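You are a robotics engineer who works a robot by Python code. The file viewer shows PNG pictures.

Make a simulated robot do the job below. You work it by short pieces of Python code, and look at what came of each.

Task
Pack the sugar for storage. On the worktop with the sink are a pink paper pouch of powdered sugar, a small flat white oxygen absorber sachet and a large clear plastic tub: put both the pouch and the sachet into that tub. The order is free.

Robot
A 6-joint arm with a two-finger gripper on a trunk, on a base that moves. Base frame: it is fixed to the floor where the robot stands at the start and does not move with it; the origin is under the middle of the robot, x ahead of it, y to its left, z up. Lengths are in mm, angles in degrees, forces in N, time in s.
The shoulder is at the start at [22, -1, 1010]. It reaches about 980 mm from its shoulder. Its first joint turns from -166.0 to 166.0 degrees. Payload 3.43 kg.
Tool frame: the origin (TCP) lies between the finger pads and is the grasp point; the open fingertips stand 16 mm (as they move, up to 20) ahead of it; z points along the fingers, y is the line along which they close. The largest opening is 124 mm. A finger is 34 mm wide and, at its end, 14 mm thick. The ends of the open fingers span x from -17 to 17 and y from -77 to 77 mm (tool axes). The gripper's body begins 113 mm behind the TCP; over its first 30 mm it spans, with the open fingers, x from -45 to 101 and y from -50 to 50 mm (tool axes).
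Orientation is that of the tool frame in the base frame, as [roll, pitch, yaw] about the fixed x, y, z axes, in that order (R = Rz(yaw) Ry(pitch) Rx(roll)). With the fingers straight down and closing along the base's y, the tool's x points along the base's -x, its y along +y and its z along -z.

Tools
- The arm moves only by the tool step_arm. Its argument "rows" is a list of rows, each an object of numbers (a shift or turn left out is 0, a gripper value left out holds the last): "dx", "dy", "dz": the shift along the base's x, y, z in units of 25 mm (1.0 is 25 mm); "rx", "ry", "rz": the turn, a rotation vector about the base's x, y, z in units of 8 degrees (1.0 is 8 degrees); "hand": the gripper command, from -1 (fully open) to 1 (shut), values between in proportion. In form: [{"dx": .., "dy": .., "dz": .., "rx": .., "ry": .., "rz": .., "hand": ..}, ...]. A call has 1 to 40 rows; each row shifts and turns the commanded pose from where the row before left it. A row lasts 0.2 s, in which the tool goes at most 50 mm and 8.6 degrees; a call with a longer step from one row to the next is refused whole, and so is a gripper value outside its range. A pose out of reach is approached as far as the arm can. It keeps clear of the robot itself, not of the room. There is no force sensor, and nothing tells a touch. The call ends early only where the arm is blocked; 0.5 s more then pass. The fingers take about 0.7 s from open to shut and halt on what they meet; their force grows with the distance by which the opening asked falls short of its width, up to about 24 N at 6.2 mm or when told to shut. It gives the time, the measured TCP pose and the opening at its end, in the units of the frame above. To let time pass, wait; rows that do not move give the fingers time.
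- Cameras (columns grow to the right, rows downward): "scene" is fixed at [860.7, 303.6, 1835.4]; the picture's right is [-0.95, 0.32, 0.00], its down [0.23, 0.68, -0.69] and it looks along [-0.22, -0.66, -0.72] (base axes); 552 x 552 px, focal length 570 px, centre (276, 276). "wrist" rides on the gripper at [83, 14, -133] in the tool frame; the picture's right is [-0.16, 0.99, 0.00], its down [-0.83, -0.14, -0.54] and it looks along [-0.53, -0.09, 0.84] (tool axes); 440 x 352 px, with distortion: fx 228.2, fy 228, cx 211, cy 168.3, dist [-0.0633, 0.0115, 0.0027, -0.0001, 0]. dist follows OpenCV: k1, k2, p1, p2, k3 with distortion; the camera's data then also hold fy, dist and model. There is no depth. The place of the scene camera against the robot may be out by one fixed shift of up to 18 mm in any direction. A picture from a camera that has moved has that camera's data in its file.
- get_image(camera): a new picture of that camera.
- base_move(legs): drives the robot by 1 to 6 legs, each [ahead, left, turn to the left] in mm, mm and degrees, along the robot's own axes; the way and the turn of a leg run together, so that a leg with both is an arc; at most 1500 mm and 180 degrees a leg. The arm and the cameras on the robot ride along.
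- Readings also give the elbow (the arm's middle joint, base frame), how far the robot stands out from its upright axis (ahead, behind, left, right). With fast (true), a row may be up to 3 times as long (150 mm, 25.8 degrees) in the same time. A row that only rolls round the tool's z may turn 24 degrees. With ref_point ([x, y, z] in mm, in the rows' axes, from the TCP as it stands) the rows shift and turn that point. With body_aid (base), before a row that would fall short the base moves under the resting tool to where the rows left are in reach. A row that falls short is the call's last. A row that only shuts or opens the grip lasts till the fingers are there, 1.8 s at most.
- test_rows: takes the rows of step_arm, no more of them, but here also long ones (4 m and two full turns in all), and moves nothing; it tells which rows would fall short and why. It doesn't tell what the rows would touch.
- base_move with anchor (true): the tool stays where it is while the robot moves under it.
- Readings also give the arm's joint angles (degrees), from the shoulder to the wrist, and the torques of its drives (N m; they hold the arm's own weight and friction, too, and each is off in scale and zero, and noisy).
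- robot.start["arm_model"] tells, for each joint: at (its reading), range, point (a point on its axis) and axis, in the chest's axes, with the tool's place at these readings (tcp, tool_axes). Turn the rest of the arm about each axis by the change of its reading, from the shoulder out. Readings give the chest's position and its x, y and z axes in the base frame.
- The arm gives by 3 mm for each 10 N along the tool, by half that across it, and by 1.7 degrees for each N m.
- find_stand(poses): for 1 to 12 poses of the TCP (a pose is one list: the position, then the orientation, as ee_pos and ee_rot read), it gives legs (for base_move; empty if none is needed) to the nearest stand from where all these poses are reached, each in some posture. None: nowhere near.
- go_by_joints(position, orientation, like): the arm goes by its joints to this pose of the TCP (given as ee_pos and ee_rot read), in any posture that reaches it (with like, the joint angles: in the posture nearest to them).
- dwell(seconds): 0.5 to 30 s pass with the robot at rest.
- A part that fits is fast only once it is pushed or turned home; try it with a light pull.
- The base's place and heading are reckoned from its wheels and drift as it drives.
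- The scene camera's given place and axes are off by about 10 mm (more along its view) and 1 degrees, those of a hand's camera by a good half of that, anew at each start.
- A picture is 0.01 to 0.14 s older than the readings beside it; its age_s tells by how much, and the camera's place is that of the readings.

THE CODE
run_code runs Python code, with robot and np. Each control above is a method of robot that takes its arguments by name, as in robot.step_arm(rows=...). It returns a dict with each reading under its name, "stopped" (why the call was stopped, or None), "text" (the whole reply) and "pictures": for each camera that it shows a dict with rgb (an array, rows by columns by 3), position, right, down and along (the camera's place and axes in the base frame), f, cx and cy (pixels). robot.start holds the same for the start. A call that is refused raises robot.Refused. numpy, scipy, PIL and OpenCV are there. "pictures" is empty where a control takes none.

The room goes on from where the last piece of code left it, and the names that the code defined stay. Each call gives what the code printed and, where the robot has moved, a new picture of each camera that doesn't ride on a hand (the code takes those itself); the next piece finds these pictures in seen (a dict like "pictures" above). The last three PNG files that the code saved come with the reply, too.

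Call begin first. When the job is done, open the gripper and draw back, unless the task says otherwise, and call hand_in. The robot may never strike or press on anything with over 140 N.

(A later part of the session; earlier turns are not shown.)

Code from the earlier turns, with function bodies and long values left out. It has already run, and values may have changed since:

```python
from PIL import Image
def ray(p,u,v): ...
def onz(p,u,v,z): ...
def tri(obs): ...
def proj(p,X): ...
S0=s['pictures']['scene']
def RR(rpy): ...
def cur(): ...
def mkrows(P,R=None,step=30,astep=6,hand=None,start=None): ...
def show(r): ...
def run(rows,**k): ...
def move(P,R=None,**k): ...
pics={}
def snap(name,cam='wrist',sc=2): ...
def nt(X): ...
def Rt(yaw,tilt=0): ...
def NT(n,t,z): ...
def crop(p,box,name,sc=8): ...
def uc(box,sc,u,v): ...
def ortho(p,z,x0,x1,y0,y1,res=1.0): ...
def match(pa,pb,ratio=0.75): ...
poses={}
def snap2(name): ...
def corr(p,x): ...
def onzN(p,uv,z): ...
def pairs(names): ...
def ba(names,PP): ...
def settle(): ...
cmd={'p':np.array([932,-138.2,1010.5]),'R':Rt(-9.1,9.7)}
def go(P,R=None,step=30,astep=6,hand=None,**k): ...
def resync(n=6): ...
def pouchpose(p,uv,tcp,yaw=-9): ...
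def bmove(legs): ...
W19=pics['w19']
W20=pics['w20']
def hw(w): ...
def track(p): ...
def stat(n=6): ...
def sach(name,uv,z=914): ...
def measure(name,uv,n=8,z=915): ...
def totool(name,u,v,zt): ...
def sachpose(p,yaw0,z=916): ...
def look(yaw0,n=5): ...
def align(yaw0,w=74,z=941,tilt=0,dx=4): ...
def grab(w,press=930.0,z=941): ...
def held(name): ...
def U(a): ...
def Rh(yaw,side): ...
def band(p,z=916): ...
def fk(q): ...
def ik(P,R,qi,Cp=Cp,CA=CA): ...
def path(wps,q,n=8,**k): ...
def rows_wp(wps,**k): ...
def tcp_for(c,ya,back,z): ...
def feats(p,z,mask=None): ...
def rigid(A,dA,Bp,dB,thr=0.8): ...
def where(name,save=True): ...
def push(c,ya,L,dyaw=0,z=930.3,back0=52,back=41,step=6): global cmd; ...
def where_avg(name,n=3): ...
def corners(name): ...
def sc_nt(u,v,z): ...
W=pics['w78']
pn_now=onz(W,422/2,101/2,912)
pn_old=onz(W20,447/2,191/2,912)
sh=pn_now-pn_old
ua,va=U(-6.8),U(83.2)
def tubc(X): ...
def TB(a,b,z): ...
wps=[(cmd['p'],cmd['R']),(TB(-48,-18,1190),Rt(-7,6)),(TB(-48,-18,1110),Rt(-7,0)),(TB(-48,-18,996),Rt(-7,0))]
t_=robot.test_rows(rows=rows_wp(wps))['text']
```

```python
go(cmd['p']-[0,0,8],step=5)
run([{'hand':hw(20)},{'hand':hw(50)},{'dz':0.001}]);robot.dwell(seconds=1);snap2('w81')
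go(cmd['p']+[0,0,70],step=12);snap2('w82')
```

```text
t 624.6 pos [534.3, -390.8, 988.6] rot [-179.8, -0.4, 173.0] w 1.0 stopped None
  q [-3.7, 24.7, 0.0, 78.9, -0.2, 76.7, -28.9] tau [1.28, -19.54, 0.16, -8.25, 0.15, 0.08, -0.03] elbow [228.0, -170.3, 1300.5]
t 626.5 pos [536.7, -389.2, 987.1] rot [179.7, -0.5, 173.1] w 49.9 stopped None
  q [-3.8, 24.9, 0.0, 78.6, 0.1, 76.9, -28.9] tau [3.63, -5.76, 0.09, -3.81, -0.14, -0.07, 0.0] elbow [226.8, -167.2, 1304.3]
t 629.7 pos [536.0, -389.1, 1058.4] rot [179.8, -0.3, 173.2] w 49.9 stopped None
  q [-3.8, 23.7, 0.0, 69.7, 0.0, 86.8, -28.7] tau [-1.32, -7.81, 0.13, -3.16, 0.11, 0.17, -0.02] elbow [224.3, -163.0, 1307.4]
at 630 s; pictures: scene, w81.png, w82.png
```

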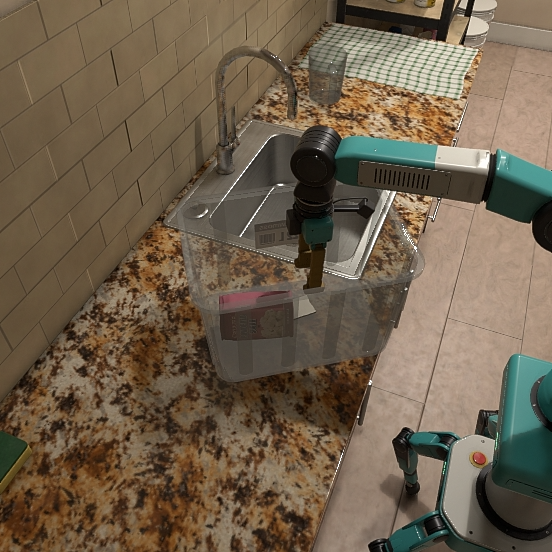

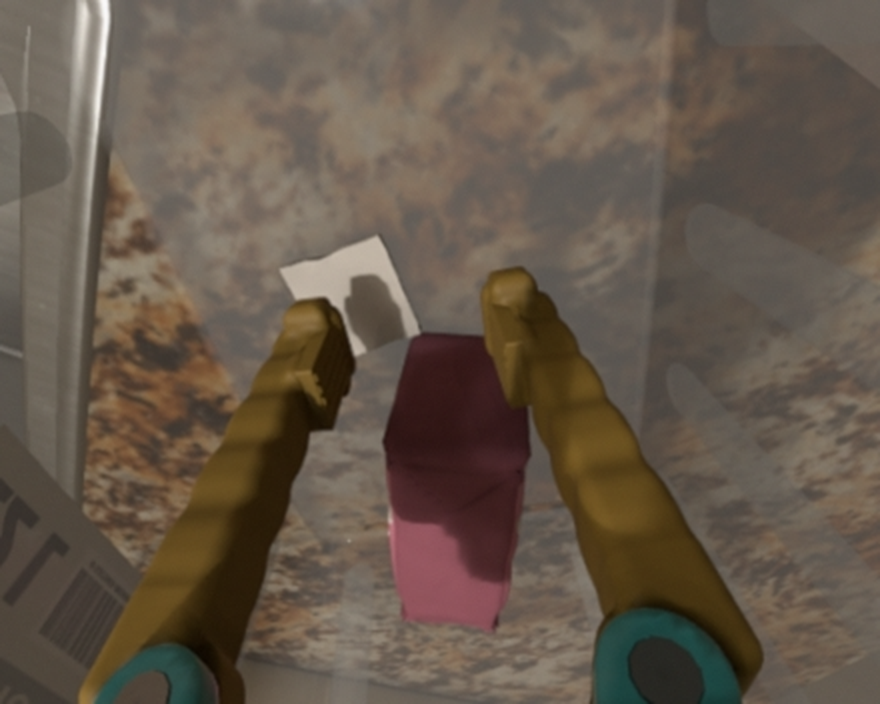

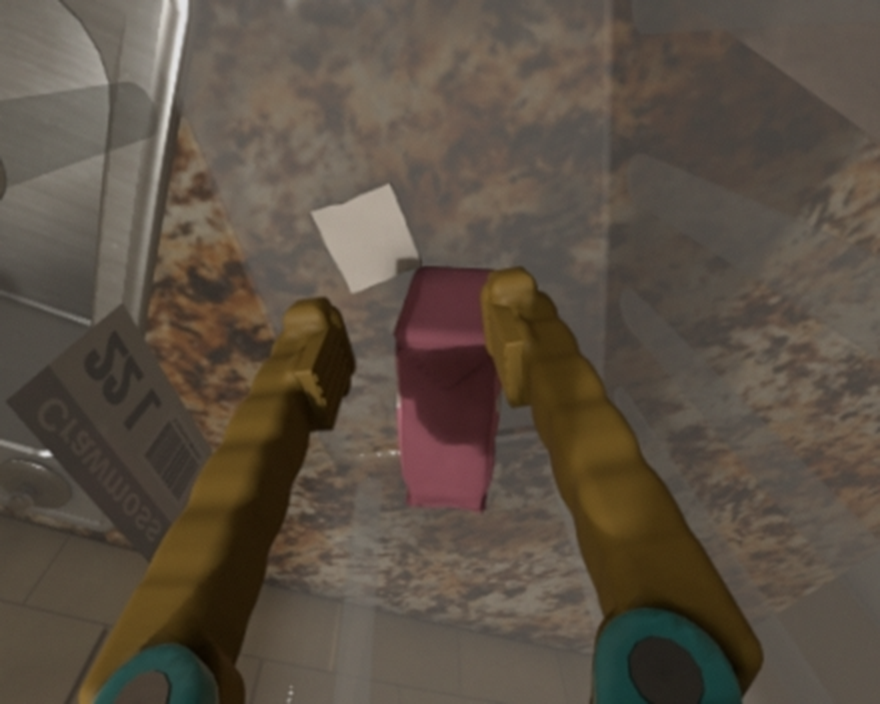

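```python
go(TB(-48,-18,1120),Rt(-7,0),step=15);go(TB(-48,-18,1195),Rt(-7,6),step=15);go(TB(-55,-15,1255),Rt(-8,12),step=15,hand=-1);snap2('w83')
go(NT(400,60,1270),Rt(-35,8),step=25);robot.dwell(seconds=2)
p=snap('s84','scene')
a=S0['rgb'].astype(int);b=p['rgb'].astype(int)
Image.fromarray(np.hstack([S0['rgb'],p['rgb']])).save('cmp.png')
show(settle())
```

```text
t 633.8 pos [533.2, -392.3, 1121.7] rot [-179.9, 0.2, 172.7] w 49.9 stopped None
  q [-3.9, 25.4, 0.0, 57.7, 0.0, 96.7, -28.4] tau [-1.5, -10.25, 0.28, -4.13, 0.23, 0.23, 0.0] elbow [228.0, -170.2, 1298.8]
t 636.8 pos [538.4, -388.7, 1196.5] rot [-180.0, 6.0, 173.4] w 49.9 stopped None
  q [-2.4, 25.7, 0.0, 45.7, 3.2, 103.3, -29.5] tau [2.77, -8.07, 0.19, -4.29, -0.23, -0.07, 0.07] elbow [232.1, -176.0, 1297.6]
t 638.2 pos [527.9, -384.7, 1256.2] rot [180.0, 11.8, 171.7] w 123.6 stopped None
  q [-1.0, 25.5, 0.0, 36.8, 6.2, 107.4, -28.1] tau [-0.53, -14.59, -0.03, -6.68, 0.12, -0.01, 0.04] elbow [226.9, -175.9, 1299.1]
t 641.6 pos [342.1, -215.3, 1270.2] rot [-179.9, 8.0, 145.0] w 123.6 stopped None
  q [-10.7, -18.8, 0.0, 85.7, -1.0, 105.1, 5.9] tau [0.06, -5.26, 0.18, -3.23, -0.05, -0.06, 0.03] elbow [16.7, -33.7, 1341.6]
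t 644.1 pos [338.6, -211.8, 1271.3] rot [-179.8, 7.7, 144.9] w 123.6 stopped None
  q [-10.7, -18.3, 0.0, 85.3, -1.1, 105.4, 5.9] tau [-0.14, -4.88, 0.05, -4.94, 0.15, -0.15, 0.0] elbow [17.7, -27.5, 1340.9]
at 644 s; pictures: scene, w83.png, s84.png, cmp.png
```

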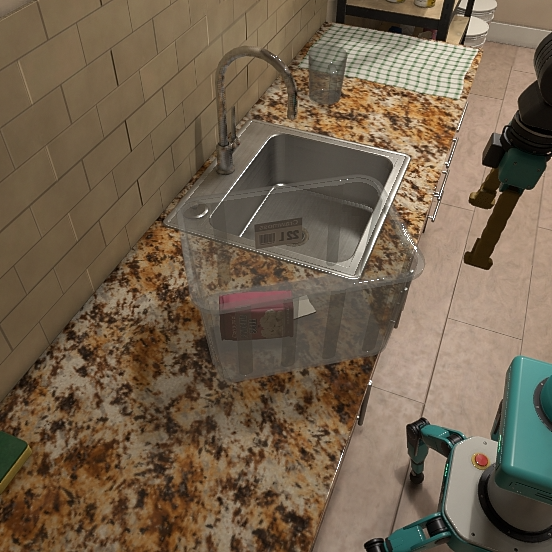

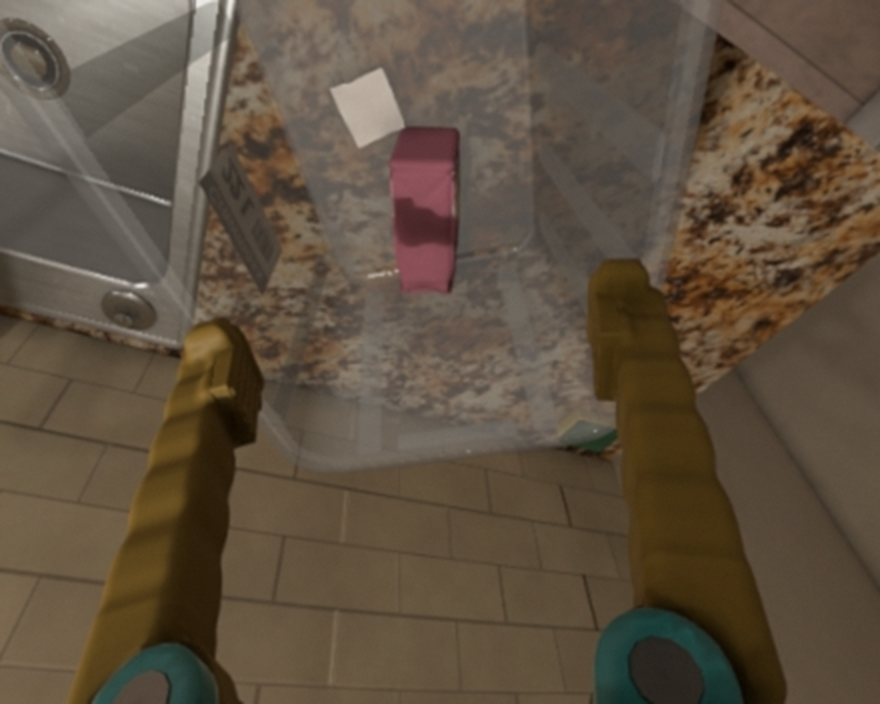

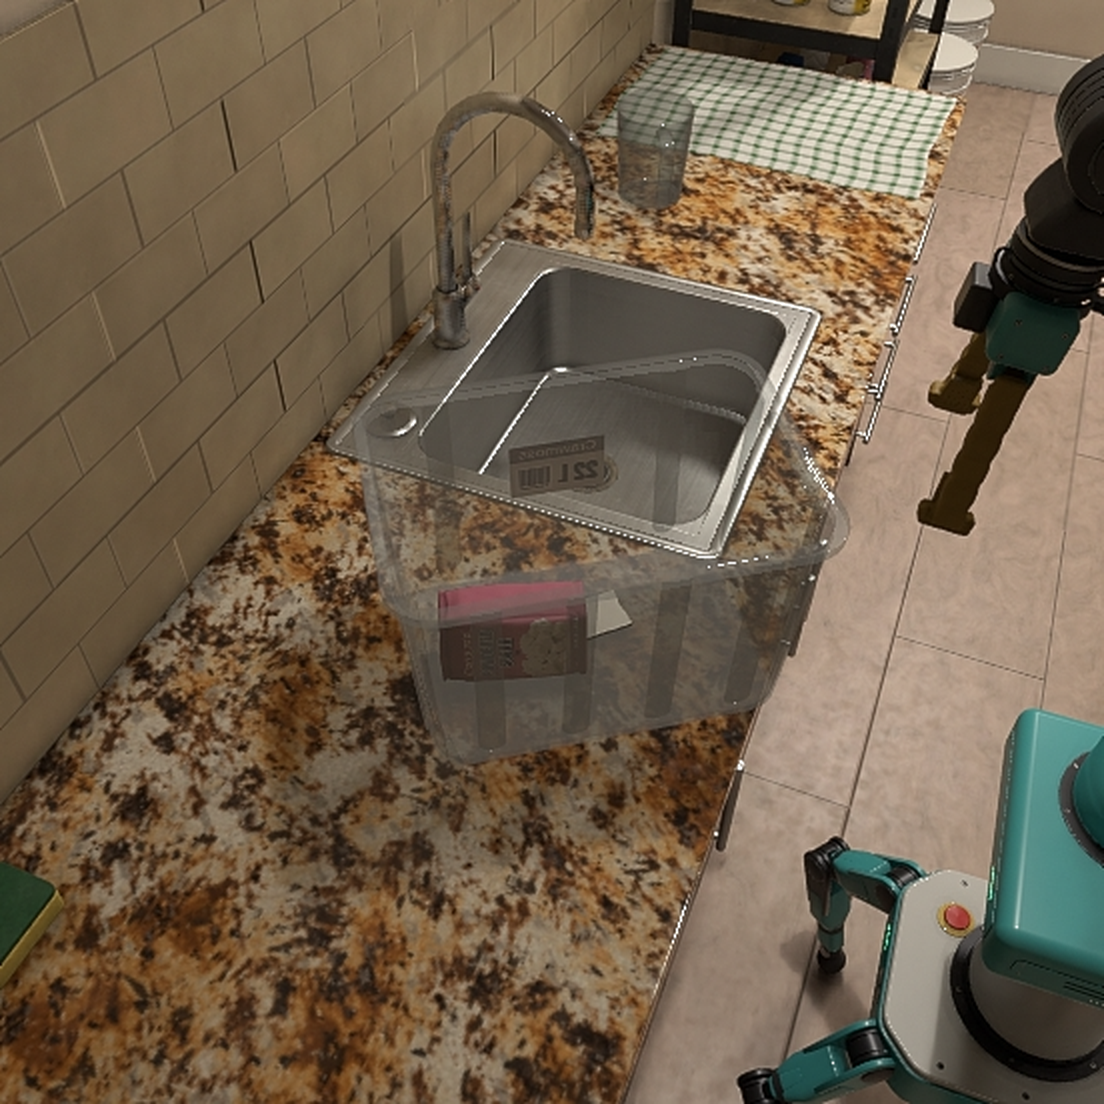

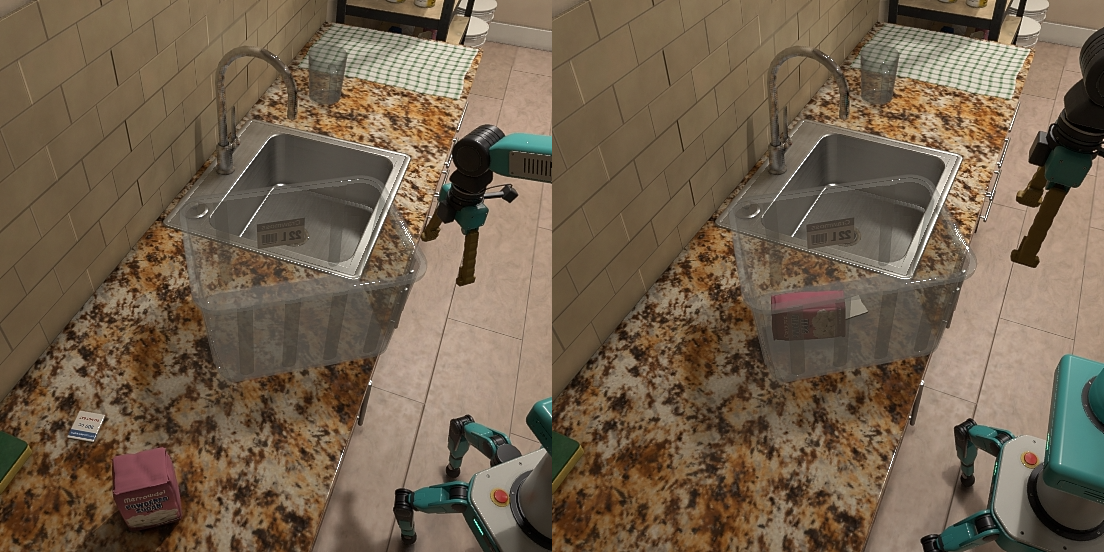

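Request:
hand_in()

```text
Handed in.
```

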